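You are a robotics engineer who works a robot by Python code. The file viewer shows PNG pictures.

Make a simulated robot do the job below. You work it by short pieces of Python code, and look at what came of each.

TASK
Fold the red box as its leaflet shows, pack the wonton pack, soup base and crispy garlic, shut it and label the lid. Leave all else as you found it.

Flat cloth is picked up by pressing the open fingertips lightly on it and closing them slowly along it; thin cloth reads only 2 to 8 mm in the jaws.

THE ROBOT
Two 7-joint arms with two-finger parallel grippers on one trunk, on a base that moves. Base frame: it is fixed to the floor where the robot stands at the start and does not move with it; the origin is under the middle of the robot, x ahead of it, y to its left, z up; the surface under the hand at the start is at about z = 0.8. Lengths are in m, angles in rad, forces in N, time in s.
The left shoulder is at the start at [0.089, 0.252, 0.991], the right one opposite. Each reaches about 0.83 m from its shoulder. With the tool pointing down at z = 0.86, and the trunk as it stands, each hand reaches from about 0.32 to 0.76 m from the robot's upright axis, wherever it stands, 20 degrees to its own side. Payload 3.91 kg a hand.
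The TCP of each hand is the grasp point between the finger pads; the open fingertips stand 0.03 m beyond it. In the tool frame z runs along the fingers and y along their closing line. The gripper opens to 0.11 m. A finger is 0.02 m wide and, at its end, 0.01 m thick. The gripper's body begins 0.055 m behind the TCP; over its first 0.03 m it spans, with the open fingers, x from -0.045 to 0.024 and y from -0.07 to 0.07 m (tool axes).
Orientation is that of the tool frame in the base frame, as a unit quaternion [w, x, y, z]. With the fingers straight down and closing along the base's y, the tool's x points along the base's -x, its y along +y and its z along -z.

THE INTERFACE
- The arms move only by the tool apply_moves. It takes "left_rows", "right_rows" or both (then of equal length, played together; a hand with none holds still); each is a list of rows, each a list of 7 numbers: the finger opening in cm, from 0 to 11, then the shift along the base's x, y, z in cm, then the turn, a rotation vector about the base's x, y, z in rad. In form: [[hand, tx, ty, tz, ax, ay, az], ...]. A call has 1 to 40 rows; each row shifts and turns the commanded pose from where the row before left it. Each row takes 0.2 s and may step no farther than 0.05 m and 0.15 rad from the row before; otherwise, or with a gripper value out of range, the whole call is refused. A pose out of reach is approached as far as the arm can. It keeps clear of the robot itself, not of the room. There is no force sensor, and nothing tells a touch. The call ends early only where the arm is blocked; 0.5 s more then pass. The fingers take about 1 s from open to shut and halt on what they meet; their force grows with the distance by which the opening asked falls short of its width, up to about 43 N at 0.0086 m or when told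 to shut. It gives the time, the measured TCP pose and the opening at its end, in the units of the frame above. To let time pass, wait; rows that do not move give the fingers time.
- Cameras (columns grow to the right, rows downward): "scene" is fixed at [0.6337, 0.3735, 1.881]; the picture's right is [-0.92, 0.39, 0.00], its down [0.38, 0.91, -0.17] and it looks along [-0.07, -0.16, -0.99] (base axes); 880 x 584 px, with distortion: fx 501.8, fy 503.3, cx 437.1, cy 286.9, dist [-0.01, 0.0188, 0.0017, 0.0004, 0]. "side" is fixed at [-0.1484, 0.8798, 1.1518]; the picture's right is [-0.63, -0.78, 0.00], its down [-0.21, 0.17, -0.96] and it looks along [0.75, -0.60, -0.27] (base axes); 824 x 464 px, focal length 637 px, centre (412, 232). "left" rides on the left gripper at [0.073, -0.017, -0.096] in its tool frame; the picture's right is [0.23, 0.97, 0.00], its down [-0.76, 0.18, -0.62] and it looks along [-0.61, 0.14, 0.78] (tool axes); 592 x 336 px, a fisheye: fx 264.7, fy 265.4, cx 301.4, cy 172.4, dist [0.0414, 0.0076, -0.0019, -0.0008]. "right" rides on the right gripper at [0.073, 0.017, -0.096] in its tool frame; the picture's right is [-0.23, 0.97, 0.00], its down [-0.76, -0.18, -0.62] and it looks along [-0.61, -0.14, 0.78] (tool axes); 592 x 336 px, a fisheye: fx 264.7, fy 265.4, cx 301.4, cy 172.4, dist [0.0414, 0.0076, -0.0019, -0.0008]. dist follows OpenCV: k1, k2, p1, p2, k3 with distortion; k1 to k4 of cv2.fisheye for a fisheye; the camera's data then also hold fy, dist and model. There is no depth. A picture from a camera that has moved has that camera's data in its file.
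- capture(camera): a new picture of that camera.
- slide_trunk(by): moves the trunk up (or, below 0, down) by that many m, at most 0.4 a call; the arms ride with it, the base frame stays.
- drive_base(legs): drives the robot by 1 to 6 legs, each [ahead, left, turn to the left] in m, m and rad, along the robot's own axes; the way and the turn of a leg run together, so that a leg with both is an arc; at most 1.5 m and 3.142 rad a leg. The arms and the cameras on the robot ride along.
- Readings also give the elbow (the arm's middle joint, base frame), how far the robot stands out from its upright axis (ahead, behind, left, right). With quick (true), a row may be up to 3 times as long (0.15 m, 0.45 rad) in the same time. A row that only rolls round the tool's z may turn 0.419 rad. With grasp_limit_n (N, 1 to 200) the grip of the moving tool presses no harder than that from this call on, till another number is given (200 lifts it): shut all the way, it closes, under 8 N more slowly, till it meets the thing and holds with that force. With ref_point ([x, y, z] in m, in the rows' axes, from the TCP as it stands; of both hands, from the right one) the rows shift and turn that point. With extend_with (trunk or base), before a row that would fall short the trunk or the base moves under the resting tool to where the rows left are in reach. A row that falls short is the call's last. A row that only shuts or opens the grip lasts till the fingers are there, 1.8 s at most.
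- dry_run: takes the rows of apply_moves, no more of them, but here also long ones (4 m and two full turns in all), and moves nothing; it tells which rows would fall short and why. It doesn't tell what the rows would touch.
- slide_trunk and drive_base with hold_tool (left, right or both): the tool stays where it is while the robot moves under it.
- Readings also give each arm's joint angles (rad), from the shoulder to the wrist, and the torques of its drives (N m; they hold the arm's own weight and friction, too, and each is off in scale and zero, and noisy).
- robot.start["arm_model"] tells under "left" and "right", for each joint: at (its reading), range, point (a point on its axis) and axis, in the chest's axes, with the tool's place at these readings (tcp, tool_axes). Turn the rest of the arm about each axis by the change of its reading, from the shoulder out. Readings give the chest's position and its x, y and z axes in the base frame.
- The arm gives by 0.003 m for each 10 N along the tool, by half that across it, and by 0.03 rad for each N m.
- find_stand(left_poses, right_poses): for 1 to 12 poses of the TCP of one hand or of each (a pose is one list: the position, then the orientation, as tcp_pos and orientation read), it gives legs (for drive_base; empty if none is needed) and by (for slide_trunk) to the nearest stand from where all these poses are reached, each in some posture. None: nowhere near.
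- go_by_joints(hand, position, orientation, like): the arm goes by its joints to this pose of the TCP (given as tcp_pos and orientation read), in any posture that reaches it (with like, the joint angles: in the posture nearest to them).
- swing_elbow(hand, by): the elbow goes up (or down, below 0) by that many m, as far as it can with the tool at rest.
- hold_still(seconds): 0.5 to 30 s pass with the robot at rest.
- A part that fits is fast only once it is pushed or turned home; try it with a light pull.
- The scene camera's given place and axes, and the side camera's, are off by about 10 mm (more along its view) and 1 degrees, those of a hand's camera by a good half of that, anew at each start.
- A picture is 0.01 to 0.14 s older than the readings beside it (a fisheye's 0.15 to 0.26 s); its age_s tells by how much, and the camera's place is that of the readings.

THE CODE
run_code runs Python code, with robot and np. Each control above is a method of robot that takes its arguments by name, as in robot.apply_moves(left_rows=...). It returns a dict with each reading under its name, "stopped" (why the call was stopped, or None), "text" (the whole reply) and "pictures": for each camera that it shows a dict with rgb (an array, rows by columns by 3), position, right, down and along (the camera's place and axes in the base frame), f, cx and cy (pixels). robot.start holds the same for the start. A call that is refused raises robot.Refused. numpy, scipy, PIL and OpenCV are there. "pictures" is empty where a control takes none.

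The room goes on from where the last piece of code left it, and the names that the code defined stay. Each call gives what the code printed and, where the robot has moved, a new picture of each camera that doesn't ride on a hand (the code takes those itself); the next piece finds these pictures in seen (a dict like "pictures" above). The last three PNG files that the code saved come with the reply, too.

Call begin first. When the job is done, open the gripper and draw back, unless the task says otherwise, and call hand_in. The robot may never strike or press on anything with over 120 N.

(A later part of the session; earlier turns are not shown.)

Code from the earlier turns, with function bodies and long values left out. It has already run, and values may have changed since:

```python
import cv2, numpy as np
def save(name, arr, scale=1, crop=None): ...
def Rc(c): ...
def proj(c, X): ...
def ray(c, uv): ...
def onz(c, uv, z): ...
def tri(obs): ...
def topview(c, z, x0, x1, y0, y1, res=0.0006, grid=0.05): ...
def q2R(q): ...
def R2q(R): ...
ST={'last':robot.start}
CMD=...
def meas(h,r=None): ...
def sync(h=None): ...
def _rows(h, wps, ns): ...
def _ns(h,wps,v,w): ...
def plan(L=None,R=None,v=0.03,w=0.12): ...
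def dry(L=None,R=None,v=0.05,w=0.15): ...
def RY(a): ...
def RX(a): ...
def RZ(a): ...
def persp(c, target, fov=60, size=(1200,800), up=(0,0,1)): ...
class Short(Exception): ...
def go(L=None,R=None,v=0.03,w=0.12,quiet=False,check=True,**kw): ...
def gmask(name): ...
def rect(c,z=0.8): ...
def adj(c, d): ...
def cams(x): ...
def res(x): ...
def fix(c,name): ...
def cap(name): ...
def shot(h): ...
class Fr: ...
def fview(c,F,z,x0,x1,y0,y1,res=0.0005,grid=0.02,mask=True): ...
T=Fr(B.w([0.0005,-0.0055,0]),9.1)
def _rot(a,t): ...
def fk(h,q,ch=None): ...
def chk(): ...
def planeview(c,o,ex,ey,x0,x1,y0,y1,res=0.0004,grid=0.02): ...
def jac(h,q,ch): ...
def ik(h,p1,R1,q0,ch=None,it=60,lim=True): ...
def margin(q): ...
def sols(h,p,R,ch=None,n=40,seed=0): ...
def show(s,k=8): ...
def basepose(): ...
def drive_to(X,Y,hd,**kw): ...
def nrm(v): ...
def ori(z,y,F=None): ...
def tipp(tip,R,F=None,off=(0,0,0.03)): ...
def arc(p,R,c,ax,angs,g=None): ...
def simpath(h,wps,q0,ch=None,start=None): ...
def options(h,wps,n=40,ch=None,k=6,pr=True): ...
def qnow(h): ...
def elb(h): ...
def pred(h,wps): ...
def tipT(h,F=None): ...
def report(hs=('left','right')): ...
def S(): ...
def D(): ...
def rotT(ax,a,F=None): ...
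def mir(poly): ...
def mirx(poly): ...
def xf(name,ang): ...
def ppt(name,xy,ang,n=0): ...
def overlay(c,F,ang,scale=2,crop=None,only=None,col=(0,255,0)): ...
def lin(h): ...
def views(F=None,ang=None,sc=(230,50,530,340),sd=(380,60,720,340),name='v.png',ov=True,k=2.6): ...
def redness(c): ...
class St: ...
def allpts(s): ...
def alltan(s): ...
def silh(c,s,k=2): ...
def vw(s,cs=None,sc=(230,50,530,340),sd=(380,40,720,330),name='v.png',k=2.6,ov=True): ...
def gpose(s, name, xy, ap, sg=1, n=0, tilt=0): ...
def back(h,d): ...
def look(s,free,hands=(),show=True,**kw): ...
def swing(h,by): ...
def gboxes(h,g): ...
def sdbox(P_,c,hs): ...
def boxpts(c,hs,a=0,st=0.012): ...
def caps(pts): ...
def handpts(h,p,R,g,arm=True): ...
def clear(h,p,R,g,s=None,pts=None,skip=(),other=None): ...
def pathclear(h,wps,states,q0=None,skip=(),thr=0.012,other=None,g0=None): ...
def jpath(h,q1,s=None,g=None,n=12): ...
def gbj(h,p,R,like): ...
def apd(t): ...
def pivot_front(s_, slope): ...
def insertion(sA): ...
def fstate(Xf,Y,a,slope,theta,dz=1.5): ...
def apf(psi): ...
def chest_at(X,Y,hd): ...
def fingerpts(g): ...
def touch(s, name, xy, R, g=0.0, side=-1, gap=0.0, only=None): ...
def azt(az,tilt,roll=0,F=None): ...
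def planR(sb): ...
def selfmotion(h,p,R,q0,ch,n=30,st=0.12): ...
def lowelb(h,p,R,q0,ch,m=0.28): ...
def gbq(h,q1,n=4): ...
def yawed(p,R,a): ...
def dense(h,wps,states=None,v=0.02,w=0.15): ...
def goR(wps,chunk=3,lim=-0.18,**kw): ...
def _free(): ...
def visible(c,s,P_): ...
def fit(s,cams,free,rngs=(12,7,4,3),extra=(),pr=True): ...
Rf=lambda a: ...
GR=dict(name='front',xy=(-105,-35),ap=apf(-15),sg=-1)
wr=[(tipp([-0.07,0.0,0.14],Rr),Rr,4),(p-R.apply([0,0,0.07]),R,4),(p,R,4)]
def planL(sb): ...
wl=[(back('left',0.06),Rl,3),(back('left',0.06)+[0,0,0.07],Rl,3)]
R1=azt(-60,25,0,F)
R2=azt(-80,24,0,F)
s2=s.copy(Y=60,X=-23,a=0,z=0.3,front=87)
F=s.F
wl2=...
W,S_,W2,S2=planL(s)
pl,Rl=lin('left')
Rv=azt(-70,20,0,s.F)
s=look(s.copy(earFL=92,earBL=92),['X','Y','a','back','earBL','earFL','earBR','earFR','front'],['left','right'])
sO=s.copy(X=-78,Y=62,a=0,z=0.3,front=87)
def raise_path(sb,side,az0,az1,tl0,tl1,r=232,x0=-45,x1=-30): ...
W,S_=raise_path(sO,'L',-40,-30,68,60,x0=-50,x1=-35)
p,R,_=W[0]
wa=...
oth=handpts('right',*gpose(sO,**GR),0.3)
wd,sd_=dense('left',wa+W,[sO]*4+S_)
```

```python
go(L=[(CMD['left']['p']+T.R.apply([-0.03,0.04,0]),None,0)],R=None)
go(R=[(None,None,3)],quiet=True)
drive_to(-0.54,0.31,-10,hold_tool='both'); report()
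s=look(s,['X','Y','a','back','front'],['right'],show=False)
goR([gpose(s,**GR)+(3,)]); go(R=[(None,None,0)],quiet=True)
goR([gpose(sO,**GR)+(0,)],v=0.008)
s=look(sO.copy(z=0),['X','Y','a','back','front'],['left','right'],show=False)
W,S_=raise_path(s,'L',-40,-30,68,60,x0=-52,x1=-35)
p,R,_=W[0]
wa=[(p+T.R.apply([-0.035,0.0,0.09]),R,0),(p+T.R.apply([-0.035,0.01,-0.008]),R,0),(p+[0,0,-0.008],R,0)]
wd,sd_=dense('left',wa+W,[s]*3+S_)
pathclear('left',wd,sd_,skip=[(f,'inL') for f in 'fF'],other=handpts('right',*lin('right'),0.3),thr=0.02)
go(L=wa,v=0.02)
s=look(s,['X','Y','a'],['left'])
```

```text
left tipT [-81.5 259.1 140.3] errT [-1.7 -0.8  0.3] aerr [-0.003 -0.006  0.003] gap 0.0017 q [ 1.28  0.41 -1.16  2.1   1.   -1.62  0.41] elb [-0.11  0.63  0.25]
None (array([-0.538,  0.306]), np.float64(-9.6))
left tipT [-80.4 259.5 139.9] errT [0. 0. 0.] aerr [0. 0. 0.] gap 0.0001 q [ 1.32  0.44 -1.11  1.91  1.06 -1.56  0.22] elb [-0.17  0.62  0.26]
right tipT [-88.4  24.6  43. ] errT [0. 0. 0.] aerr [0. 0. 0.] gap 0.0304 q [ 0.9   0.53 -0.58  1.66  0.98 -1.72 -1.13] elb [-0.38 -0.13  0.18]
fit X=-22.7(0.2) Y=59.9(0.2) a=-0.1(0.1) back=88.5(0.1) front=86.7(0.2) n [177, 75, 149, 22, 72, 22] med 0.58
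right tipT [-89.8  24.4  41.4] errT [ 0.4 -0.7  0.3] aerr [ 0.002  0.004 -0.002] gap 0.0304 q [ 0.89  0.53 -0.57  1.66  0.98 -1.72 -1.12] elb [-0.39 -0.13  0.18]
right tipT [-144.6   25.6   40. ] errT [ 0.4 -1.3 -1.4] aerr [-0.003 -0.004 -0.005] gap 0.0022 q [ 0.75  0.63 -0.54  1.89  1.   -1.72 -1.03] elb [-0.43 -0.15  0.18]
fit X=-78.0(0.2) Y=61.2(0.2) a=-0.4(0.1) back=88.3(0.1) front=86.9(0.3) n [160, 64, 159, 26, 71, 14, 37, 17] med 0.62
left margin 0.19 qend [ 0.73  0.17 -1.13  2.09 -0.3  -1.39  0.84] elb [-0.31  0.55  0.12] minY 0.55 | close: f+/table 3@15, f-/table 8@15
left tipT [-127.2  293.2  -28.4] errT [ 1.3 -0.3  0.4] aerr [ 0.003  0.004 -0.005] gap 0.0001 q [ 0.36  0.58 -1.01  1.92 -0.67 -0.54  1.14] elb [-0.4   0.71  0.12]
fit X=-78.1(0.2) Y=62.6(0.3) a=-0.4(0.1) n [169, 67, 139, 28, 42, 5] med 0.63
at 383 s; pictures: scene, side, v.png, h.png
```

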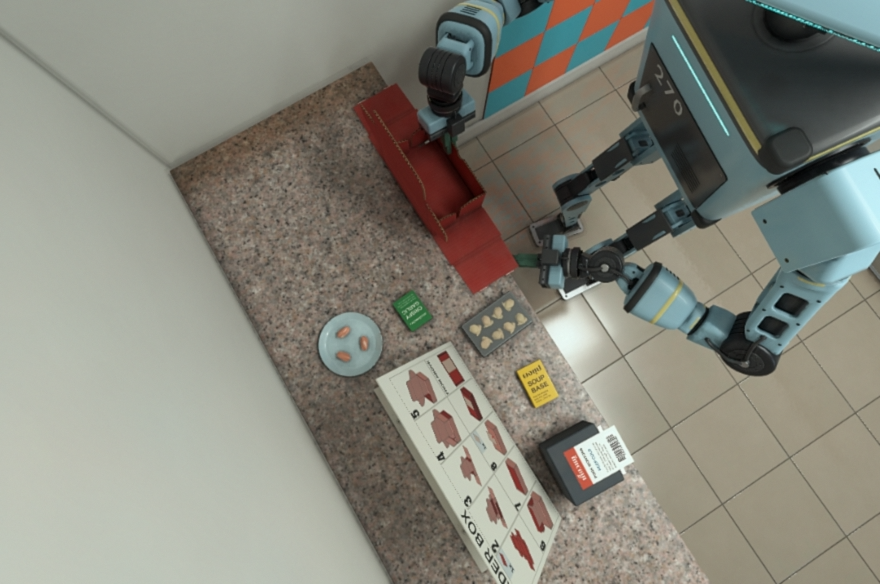

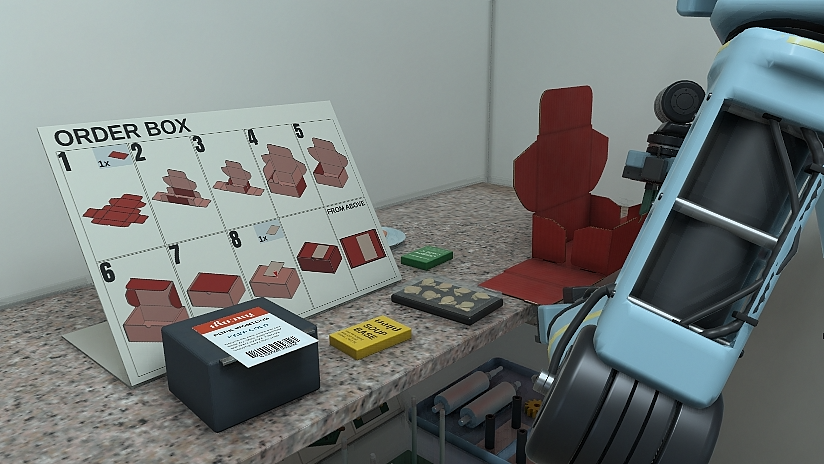

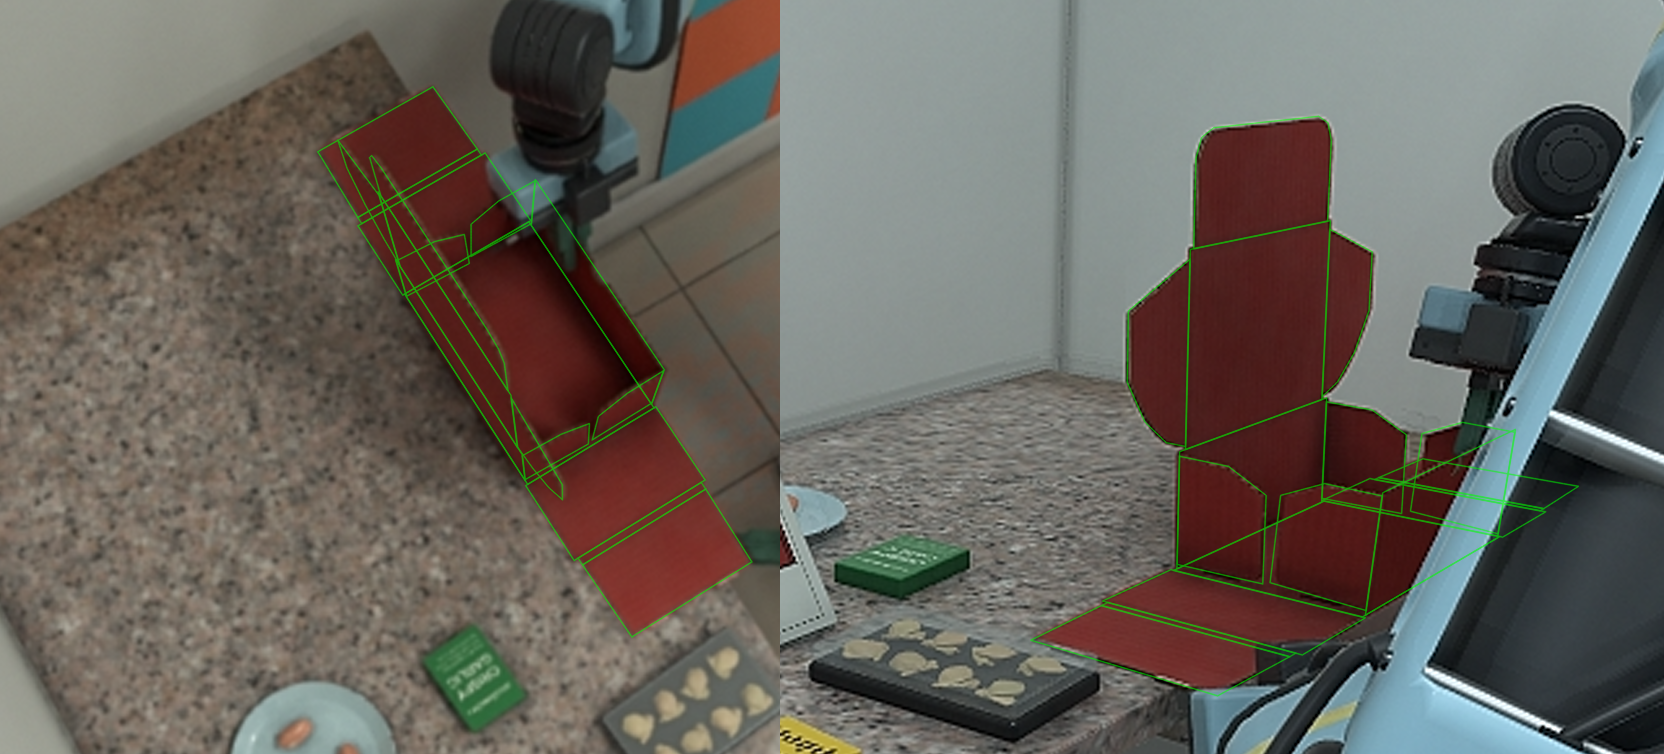

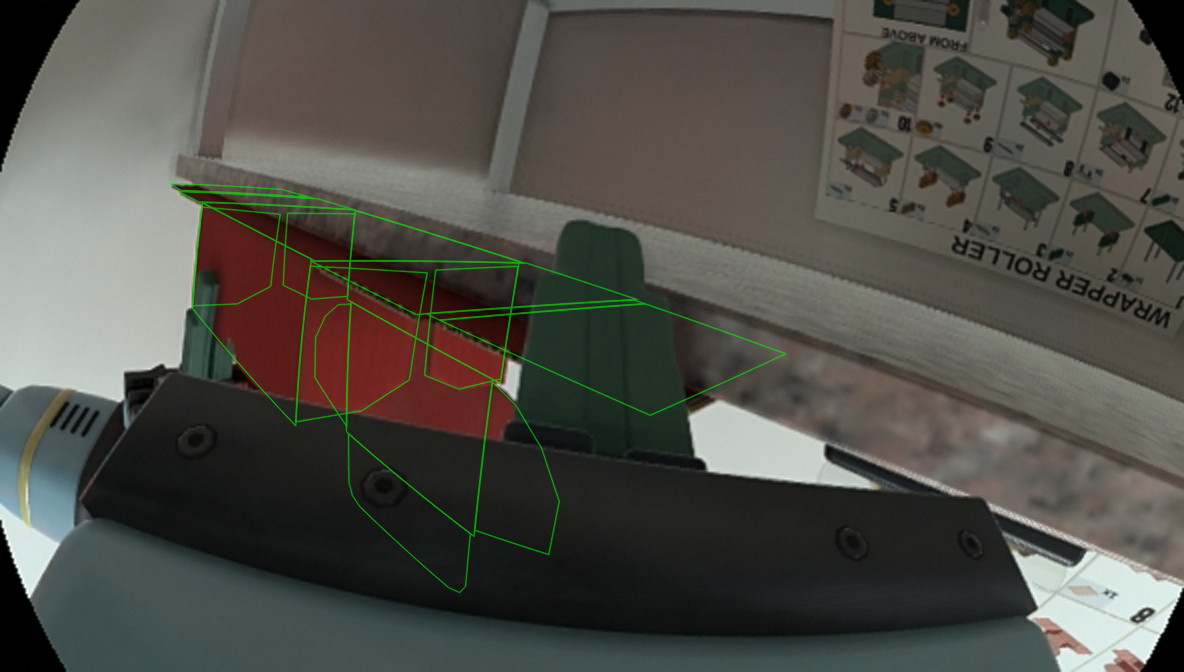

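```python
W[1]=(W[1][0]+T.R.apply([-0.004,0,0]),)+W[1][1:]
go(L=W[:7],v=0.012,w=0.06)
s1=look(S_[6],['X','Y','a','z','rx','outL','topL'],['left','right'],show=False)
go(L=W[7:],v=0.01,w=0.06)
s1=look(S_[-1],['X','Y','a','back','outL','topL'],['left','right'])
```

```text
left tipT [-111.9  242.9  105.7] errT [-0.2  0.8  0.3] aerr [ 0.    -0.004 -0.003] gap 0.0001 q [ 0.63  0.42 -1.09  2.22 -0.29 -1.18  0.86] elb [-0.33  0.65  0.12]
fit X=-77.7(0.2) Y=61.6(0.3) a=-0.3(0.1) z=0.4(0.3) rx=-0.1(0.1) outL=53.8(0.4) topL=15.7(0.8) n [169, 69, 79, 7, 80, 15, 37, 17] med 0.66
left tipT [-112.7  176.9  132.8] errT [-0.6 -0.   2.5] aerr [ 0.    -0.007 -0.003] gap 0.0001 q [ 0.72  0.16 -1.12  2.09 -0.31 -1.38  0.82] elb [-0.31  0.55  0.12]
fit X=-77.1(0.2) Y=61.3(0.2) a=-0.4(0.1) back=88.9(0.1) outL=84.8(0.5) topL=12.0(1.0) n [145, 59, 78, 3, 68, 24, 37, 16] med 0.64
at 390 s; pictures: scene, side, v.png, h.png
```

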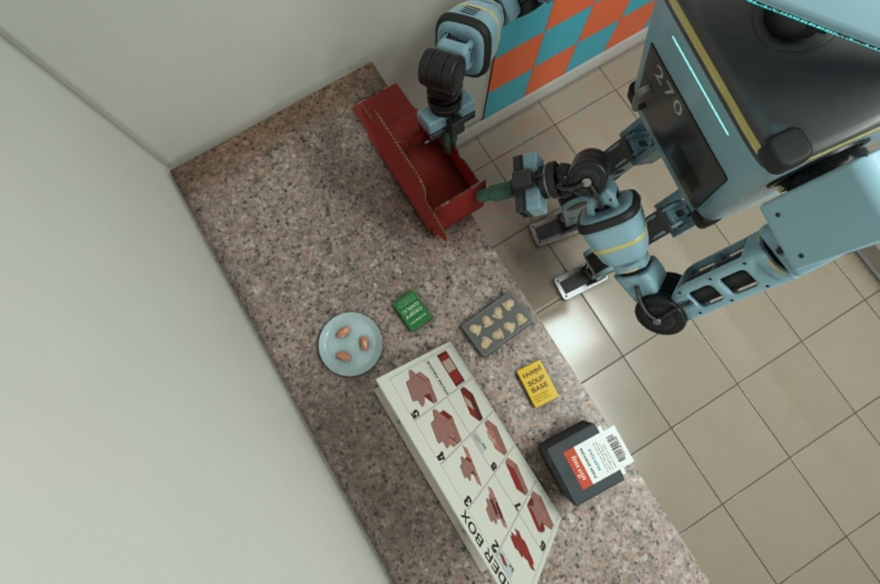

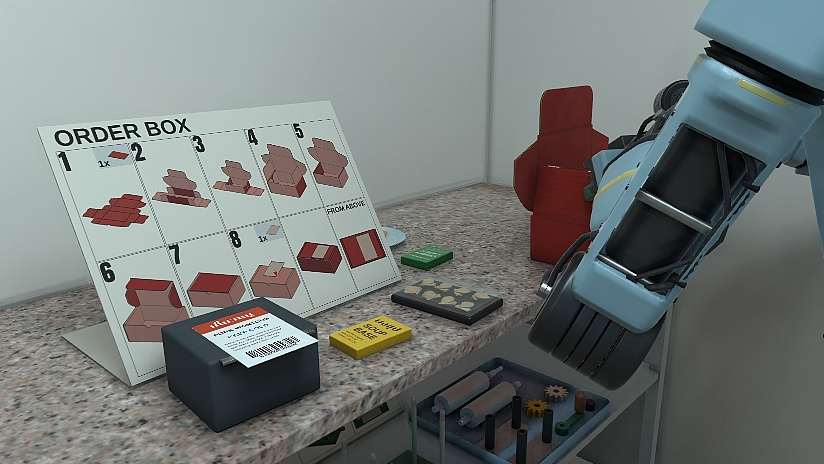

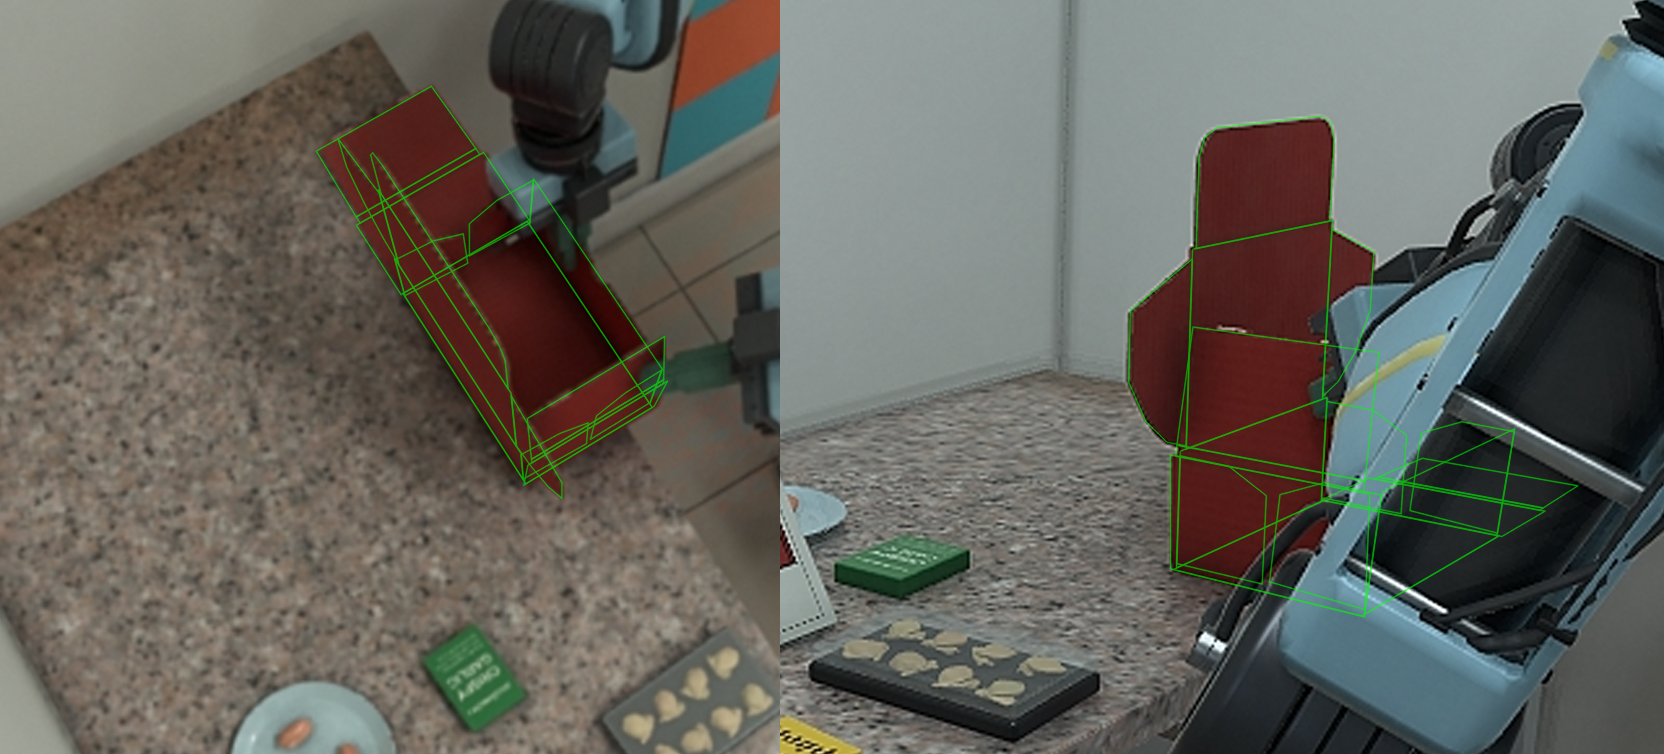

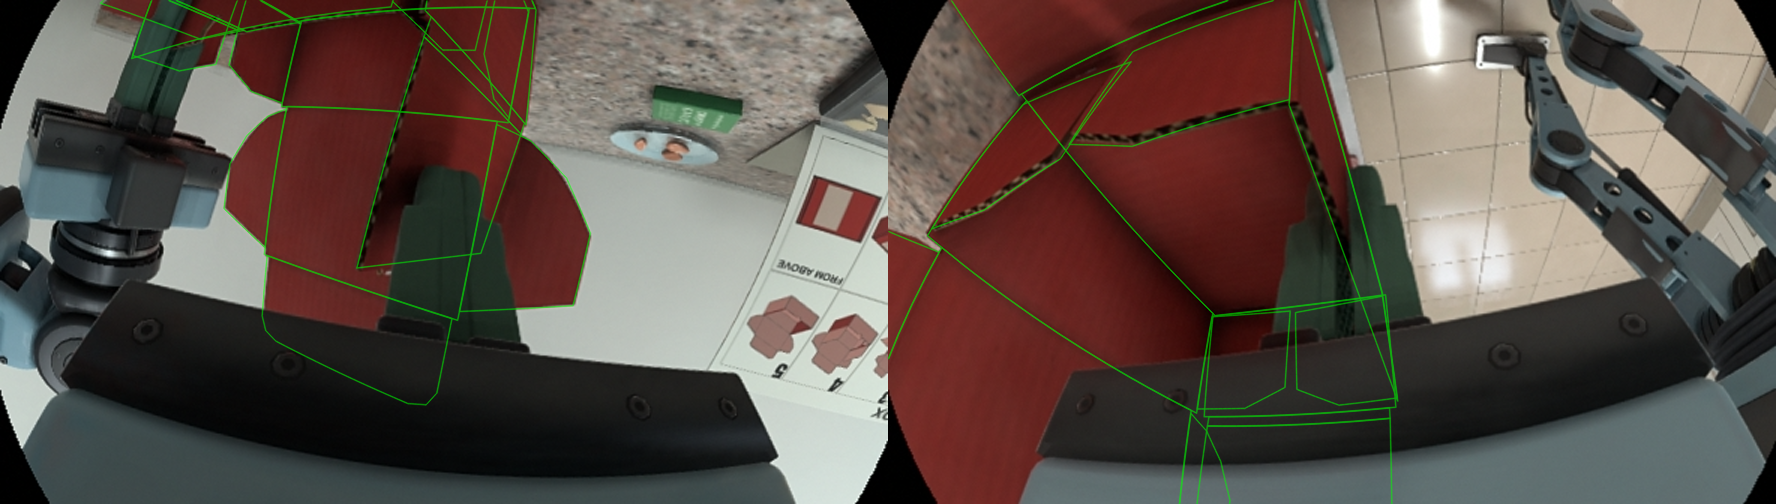

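```python
def roll_path(sb,side,betas,X0=-10,lean=12,al=90):
    sg=1 if side=='L' else -1; F=sb.F; W=[];S_=[]; R=azt(0,lean,0,F)
    for b in betas:
        x=sb.copy(**{'out'+side:al,'top'+side:b/2,'in'+side:b/2})
        d=np.interp(b,[0,120,180],[38,50,55]); c=np.interp(b,[0,95,112,135,180],[0.016,0.014,0.006,0.001,0.0])
        g=3.0
        for _ in range(3):
            p,_R=touch(x,'in'+side,(X0,sg*(188+d)),R,g,only=-sg)
            y1=sg*F.l(p)[1]-g/200
            g=float(np.clip((0.1045+c-y1)*100,3.0 if b<90 else 0,11))
        p,_R=touch(x,'in'+side,(X0,sg*(188+d)),R,g,only=-sg)
        W.append((p,R,g)); S_.append(x)
    return W,S_
s=s1.copy(); F=s.F
Wt=[];St_=[]
for k in (0.2,0.4,0.6,0.8,1.0):
    x=s.copy(outL=86+4*k,topL=6+4*k,inL=6+4*k); R=azt(-30*(1-k),60+(12-60)*k,0,F)
    Wt.append(touch(x,'inL',(-35+25*k,232-5*k),R,0,only=-1)+(0,)); St_.append(x)
betas=[20,32,44,56,68,80,90,100,110,120,130,140,150,160]
W,S_=roll_path(s,'L',betas)
for b,w_ in zip(betas,W): print(b,np.round(F.l(w_[0]+w_[1].apply([0,0,0.03]))*1000,1),round(w_[2],2))
pathclear('left',Wt+W,St_+S_,skip=[(f+'-','inL') for f in 'fF'],other=handpts('right',*lin('right'),0.3),thr=0.02)
```

```text
20 [-10.  114.5 126. ] 3.0
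32 [-10.  105.  124.4] 3.0
44 [-10.  100.1 120.7] 3.9
56 [-10.   95.6 114.7] 4.74
68 [-10.   91.8 106.6] 5.46
80 [-10.   88.9  96.8] 5.99
90 [-10.   87.3  87.6] 6.26
100 [-10.   85.4  79.6] 6.15
110 [-10.   83.   71.2] 5.7
120 [-10.   82.3  62.6] 5.3
130 [-10.   82.7  54.2] 4.79
140 [-10.   84.3  46.2] 4.22
150 [-10.   87.1  38.9] 3.6
160 [-10.   90.7  32.6] 2.85
IK fails at wp 4 
left margin 0.00 qend [ 0.9  -0.29 -0.78  1.64 -0.07 -2.    0.84] elb [-0.29  0.41  0.17] minY 0.41 | close: f+/inL 11@0
at 390 s; pictures: none, as the robot has not moved
```

```python
swing('left',0.12)
pathclear('left',Wt+W,St_+S_,skip=[(f+'-','inL') for f in 'fF'],other=handpts('right',*lin('right'),0.3),thr=0.02)
```

```text
left tipT [-112.3  177.3  132.7] errT [-0.2  0.4  2.4] aerr [-0.001 -0.005 -0.004] gap 0.0001 q [ 1.31  0.28 -1.66  2.09 -0.07 -1.51  1.45] elb [-0.18  0.57  0.24]
left margin 0.11 qend [ 1.23 -0.08 -1.25  1.34  0.64 -1.68  1.38] elb [-0.2   0.45  0.22] minY 0.44 | close: F+/topL 2@18, f+/outL 2@18, F+/outL 2@18, f+/topL 3@16, f+/earFL 4@18, F+/earFL 5@18, f+/earBL 5@16, F+/inL 9@18, f+/inL 10@15, F+/earBL 10@18, F-/topL 20@18
at 391 s; pictures: scene, side
```

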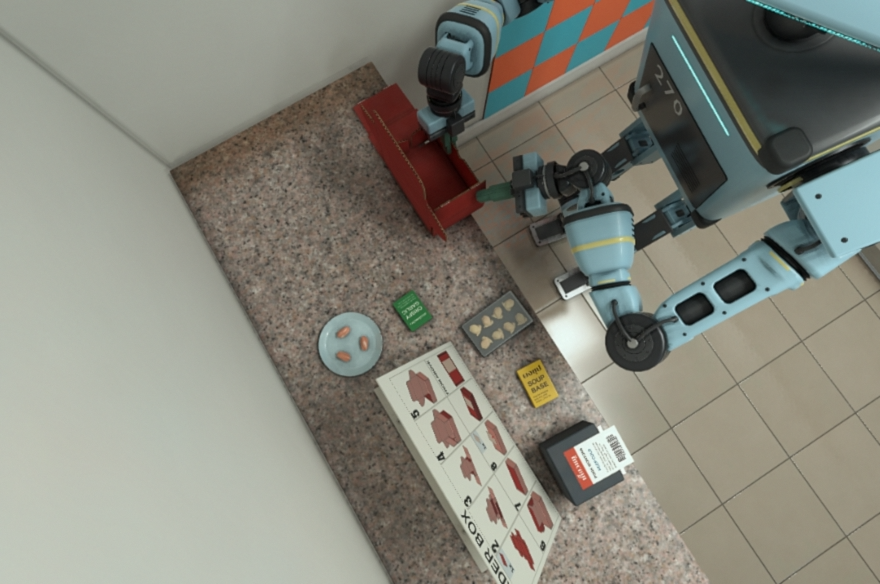

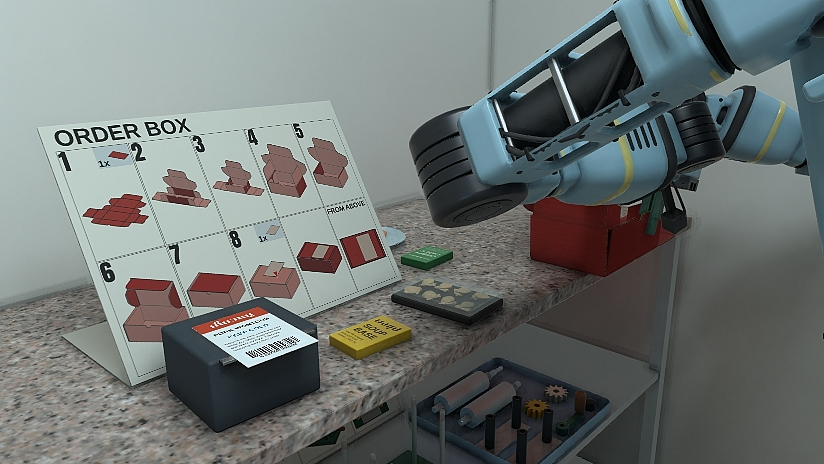

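```python
swing('left',0.04)
go(L=Wt,v=0.008,w=0.08)
go(L=W[:5],v=0.006,w=0.06)
s1=look(S_[4],['X','Y','a','back','outL','topL','inL'],['left','right'])
```

```text
left tipT [-112.6  177.3  132.2] errT [-0.4  0.4  2.1] aerr [ 0.003 -0.    -0.003] gap 0.0001 q [ 1.47  0.25 -1.8   2.09  0.01 -1.51  1.61] elb [-0.15  0.55  0.28]
left tipT [-86.2 161.  127.5] errT [ 0.2 -0.2  2.5] aerr [-0.001  0.001 -0.003] gap 0.0001 q [ 1.46 -0.02 -1.3   1.49  0.91 -1.78  1.51] elb [-0.16  0.47  0.29]
left tipT [-87.3 152.  106.8] errT [-0.8 -1.   0.2] aerr [-0.005  0.003 -0.005] gap 0.0538 q [ 1.43 -0.04 -1.32  1.44  0.87 -1.74  1.5 ] elb [-0.16  0.46  0.28]
fit X=-77.5(0.2) Y=61.6(0.3) a=-0.6(0.1) back=88.9(0.1) outL=89.6(0.3) topL=44.7(9.5) inL=21.4(10.3) n [116, 49, 122, 22, 55, 18, 37, 15] med 0.6
at 399 s; pictures: scene, side, v.png, h.png
```

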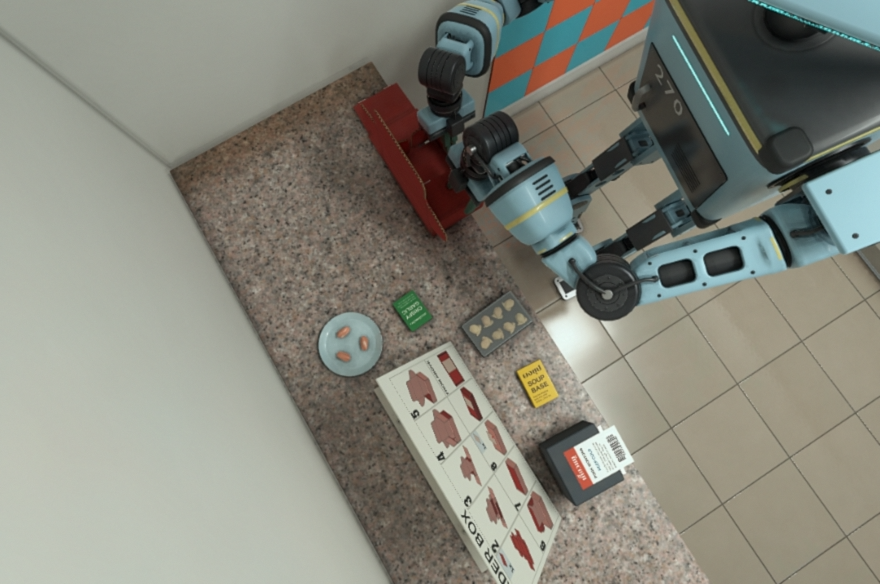

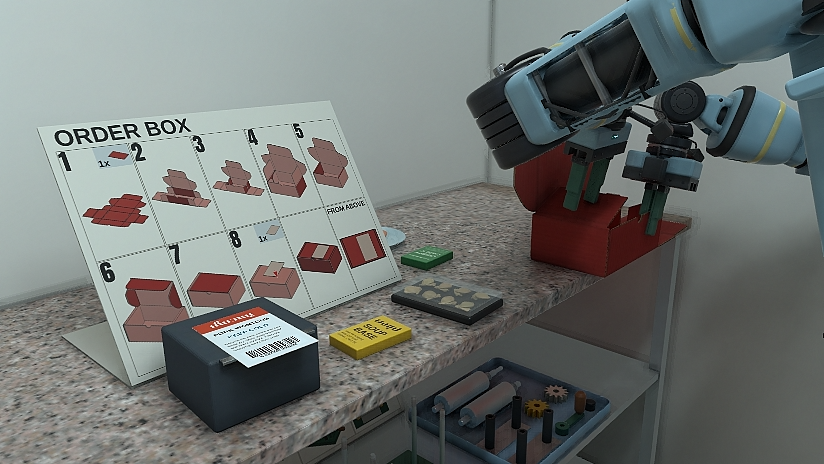

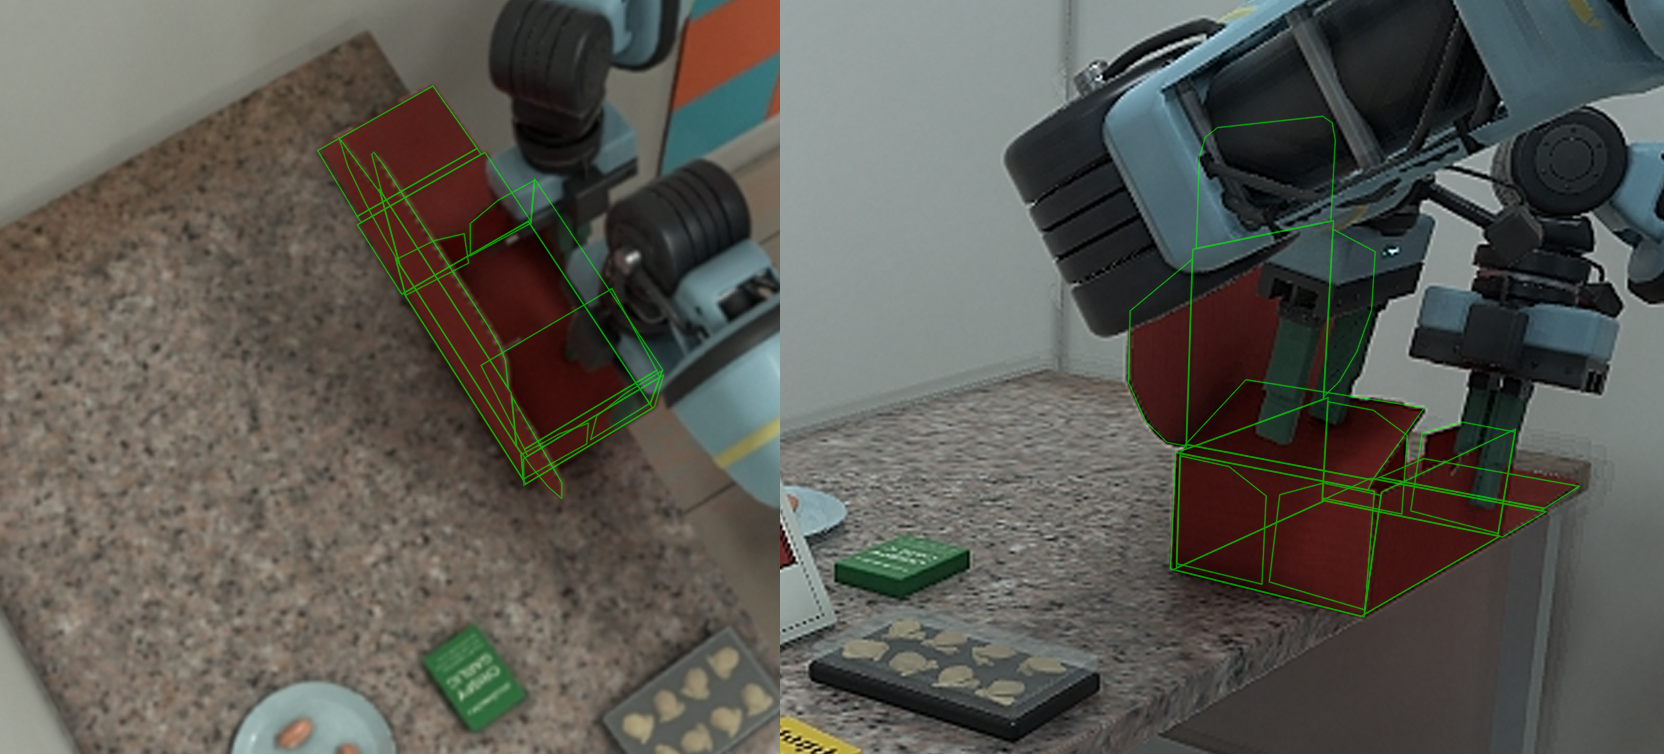

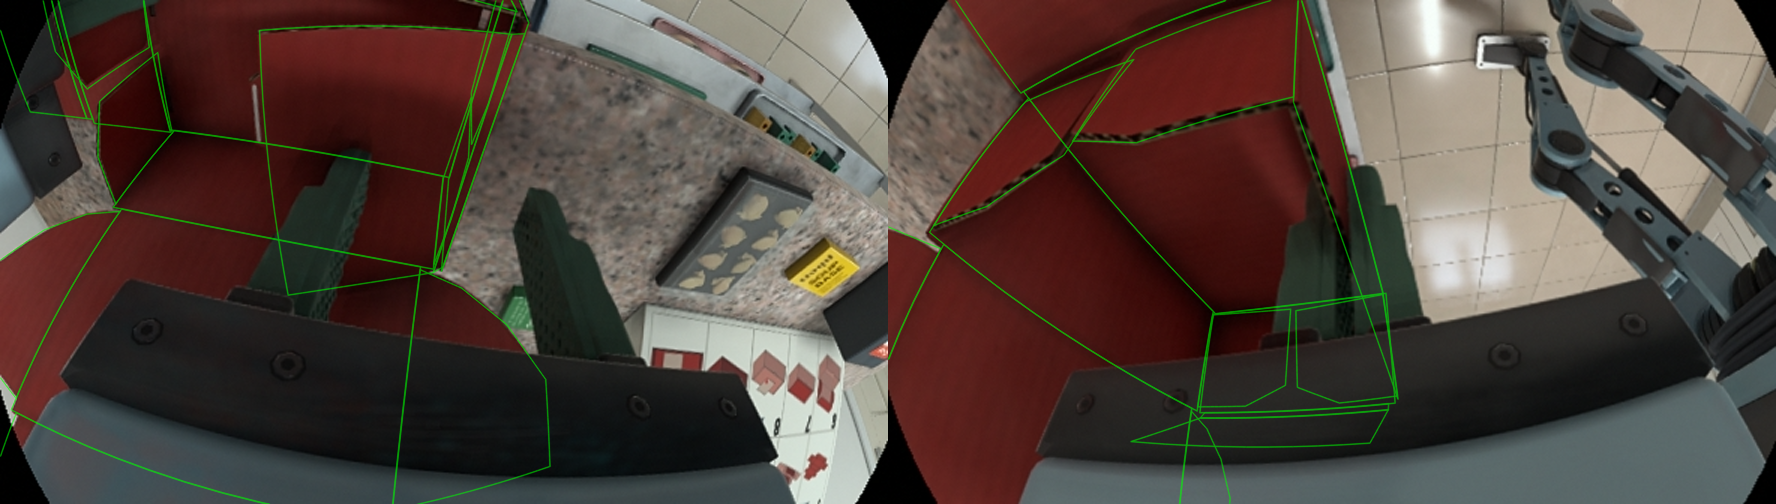

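```python
go(L=W[5:9],v=0.004,w=0.06)
s1=look(S_[8],['X','Y','a','back','outL','topL','inL'],['left'],show=False)
c=ST['cams'][2]; save('h.png',np.hstack([cv2.resize(c['rgb'][:230,100:480],None,fx=2.5,fy=2.5,interpolation=cv2.INTER_CUBIC),overlay(c,s1.F,s1.d,2.5,(100,0,480,230))]))
save('a.png',ST['cams'][1]['rgb'],6,(510,150,690,290))
```

```text
left tipT [-85.1 144.1  71.5] errT [ 1.3 -0.2  0.3] aerr [-0.002 -0.003 -0.005] gap 0.0569 q [ 1.4  -0.06 -1.37  1.37  0.84 -1.66  1.49] elb [-0.17  0.45  0.27]
fit X=-77.8(0.2) Y=63.2(0.3) a=-0.4(0.1) back=88.8(0.1) outL=90.0(0.3) topL=76.5(9.8) inL=25.5(10.1) n [112, 49, 115, 22, 58, 17] med 0.63
at 402 s; pictures: scene, side, h.png, a.png
```

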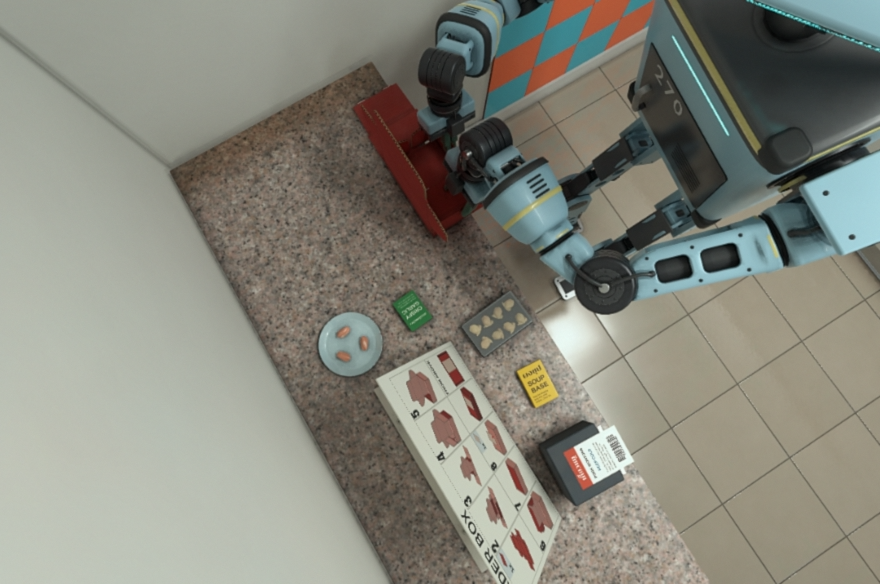

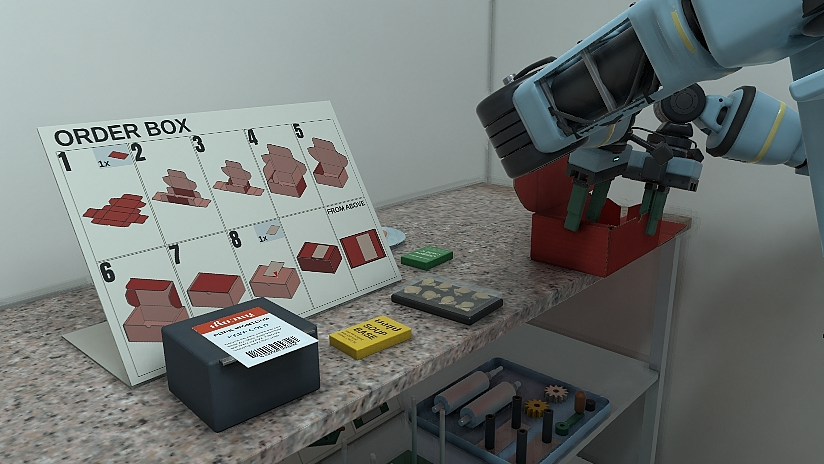

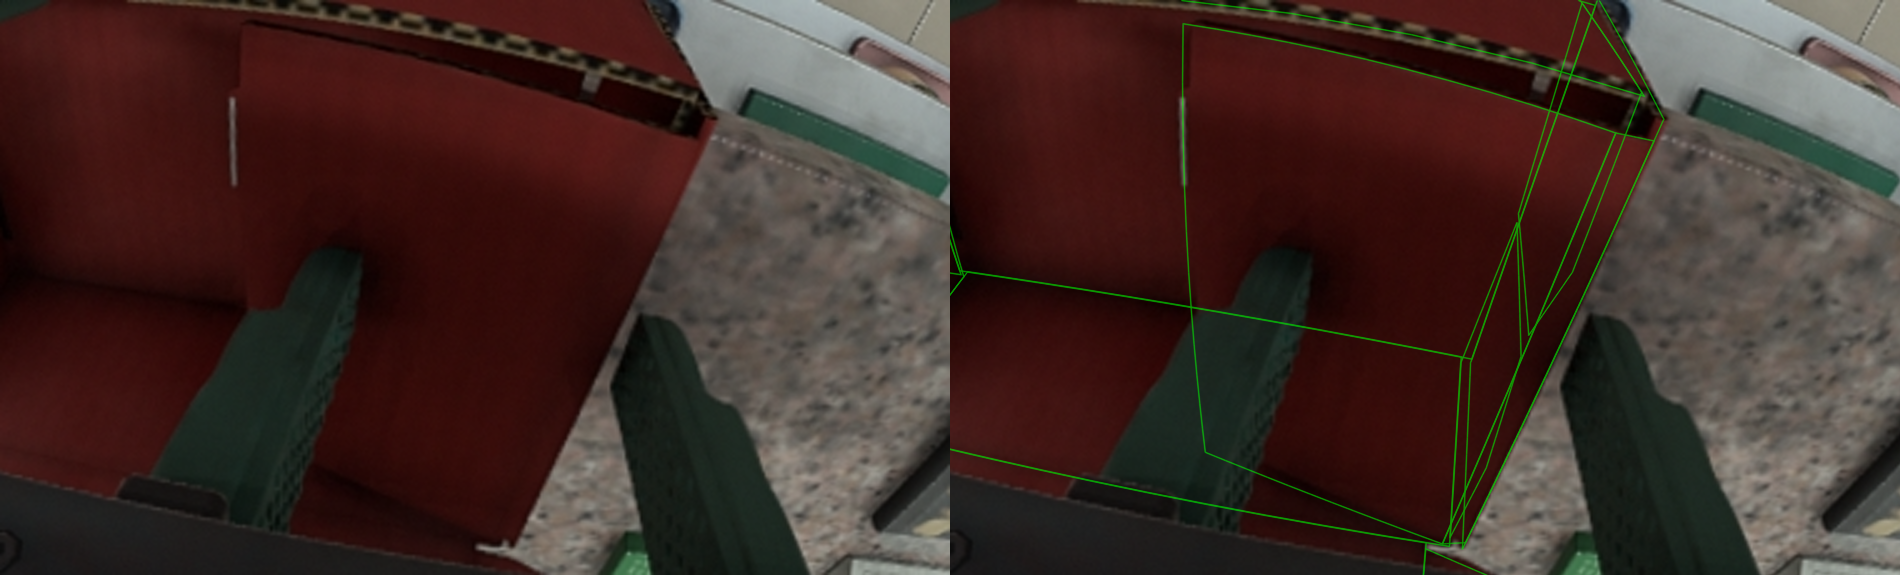

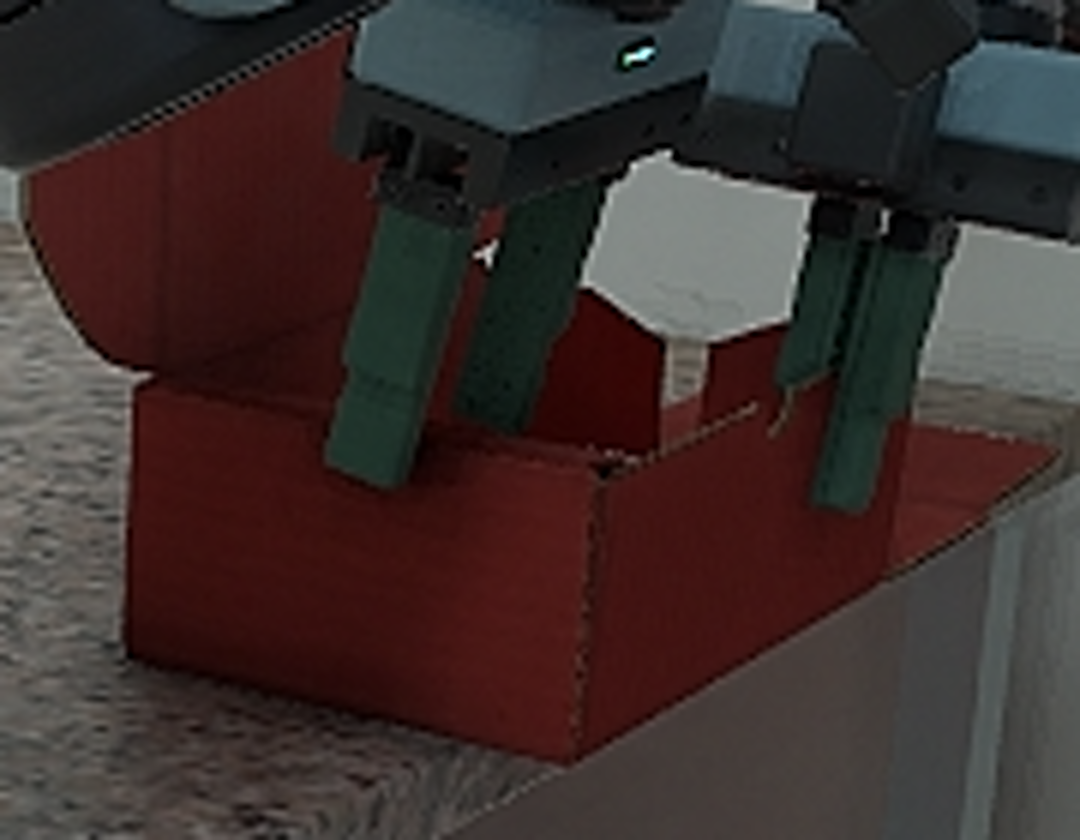

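```python
go(L=W[9:],v=0.004,w=0.06)
s1=look(S_[-1].copy(topL=90,inL=65),['X','Y','a','back','outL','topL','inL'],['left'],show=False)
def zoom(c,s,crop,k=2.5,name='h.png'):
    a=cv2.resize(c['rgb'],None,fx=k,fy=k,interpolation=cv2.INTER_CUBIC)[int(crop[1]*k):int(crop[3]*k),int(crop[0]*k):int(crop[2]*k)]
    a=np.uint8(255*(a/255.)**0.7)
    save(name,np.hstack([a,overlay(c,s.F,s.d,k,crop)]))
zoom(ST['cams'][2],s1,(100,0,480,230))
```

```text
left tipT [-87.  151.2  32.9] errT [-0.4 -1.   0.3] aerr [ 0.003  0.004 -0.004] gap 0.0291 q [ 1.34 -0.05 -1.4   1.34  0.8  -1.6   1.47] elb [-0.18  0.46  0.25]
fit X=-78.0(0.2) Y=61.1(0.4) a=-0.7(0.1) back=88.9(0.1) outL=89.1(0.5) topL=93.3(15.6) inL=63.7(15.8) n [114, 50, 112, 20, 31, 3] med 0.63
at 405 s; pictures: scene, side, h.png
```

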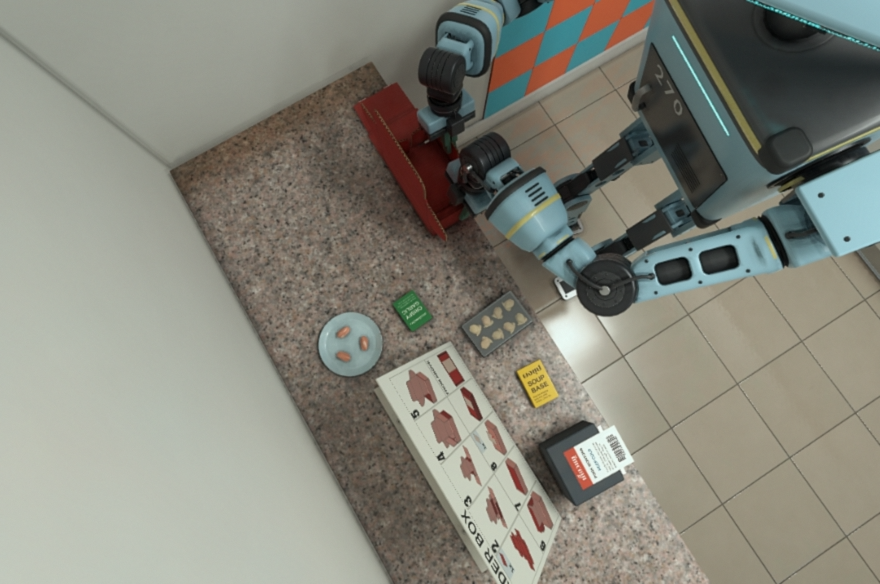

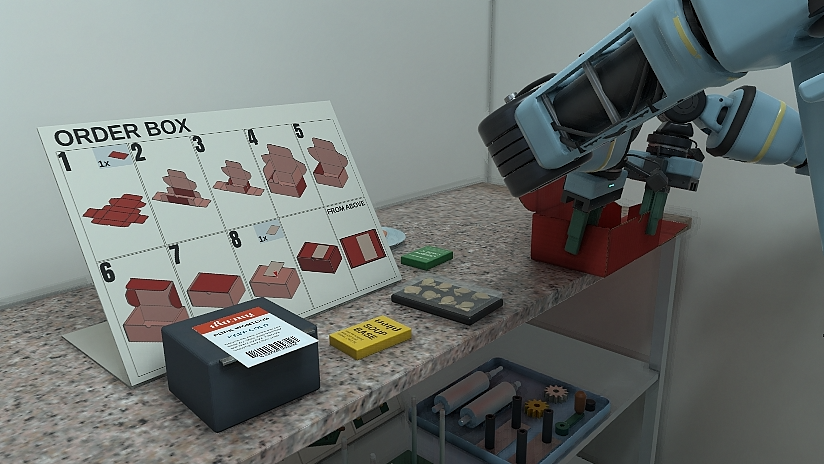

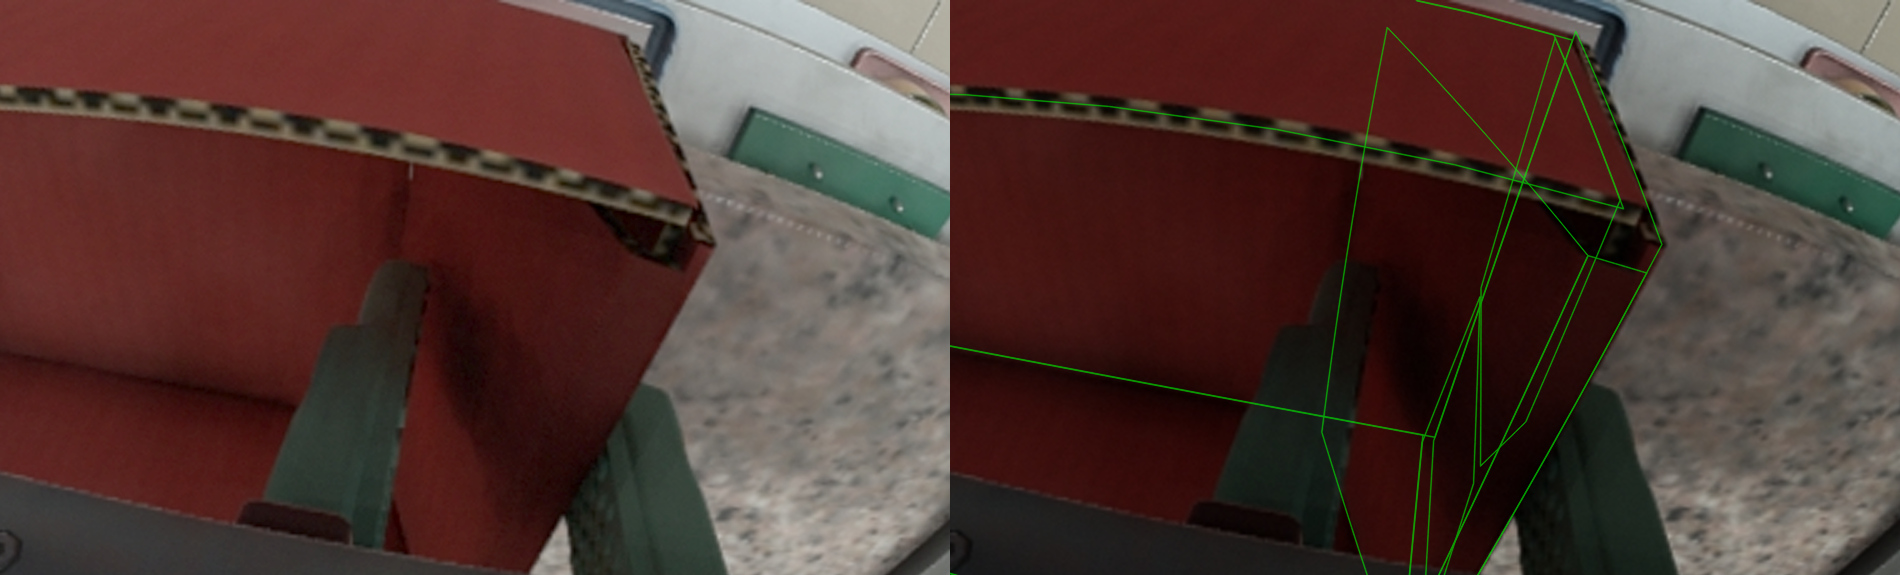

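```python
sQ=s.copy(X=-77.7,Y=61.7,a=-0.5); F=sQ.F; R=azt(0,12,0,F)
def sq(F,g,z,sg=1,y2=0.1047,X0=-0.008,lean=12):
    R=azt(0,lean,0,F); return (tipp([X0,sg*(y2-max(g,0.95)/200),z],R,F),R,g)
sync('left')
go(L=[sq(F,2.4,0.028),sq(F,2.4,0.028),sq(F,1.9,0.025),sq(F,1.9,0.025)],v=0.003,grasp_limit_n=15)
go(L=[sq(F,1.45,0.024),sq(F,1.45,0.024),(None,None,1.45)],v=0.003)
c=shot('left'); a=c
go(L=[sq(F,1.0,0.024),sq(F,1.0,0.024),(None,None,1.0)],v=0.003)
go(L=[(None,None,0)])
c=shot('left')
def z2(cs,crop,k=2.5,name='h.png',gam=0.7):
    save(name,np.hstack([np.uint8(255*(cv2.resize(c['rgb'][crop[1]:crop[3],crop[0]:crop[2]],None,fx=k,fy=k,interpolation=cv2.INTER_CUBIC)/255.)**gam) for c in cs]))
z2([a,c],(150,0,450,230),3)
```

```text
left tipT [-86.4 154.8  31. ] errT [-1.6 -1.7  6. ] aerr [-0.014 -0.002 -0.001] gap 0.0251 q [ 1.33 -0.03 -1.4   1.36  0.79 -1.59  1.47] elb [-0.18  0.46  0.25]
left tipT [-84.7 153.7  31.4] errT [-0.  -4.8  7.3] aerr [-0.024 -0.008 -0.002] gap 0.024 q [ 1.33 -0.02 -1.4   1.37  0.78 -1.58  1.48] elb [-0.18  0.47  0.24]
left tipT [-85.6 155.3  32. ] errT [-0.9 -5.3  7.9] aerr [-0.028 -0.005  0.   ] gap 0.024 q [ 1.34 -0.02 -1.41  1.38  0.8  -1.57  1.49] elb [-0.18  0.47  0.25]
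left tipT [-85.6 155.3  32. ] errT [-0.9 -5.3  7.9] aerr [-0.028 -0.005  0.   ] gap 0.024 q [ 1.34 -0.02 -1.41  1.38  0.8  -1.57  1.49] elb [-0.18  0.47  0.25]
at 410 s; pictures: scene, side, h.png
```

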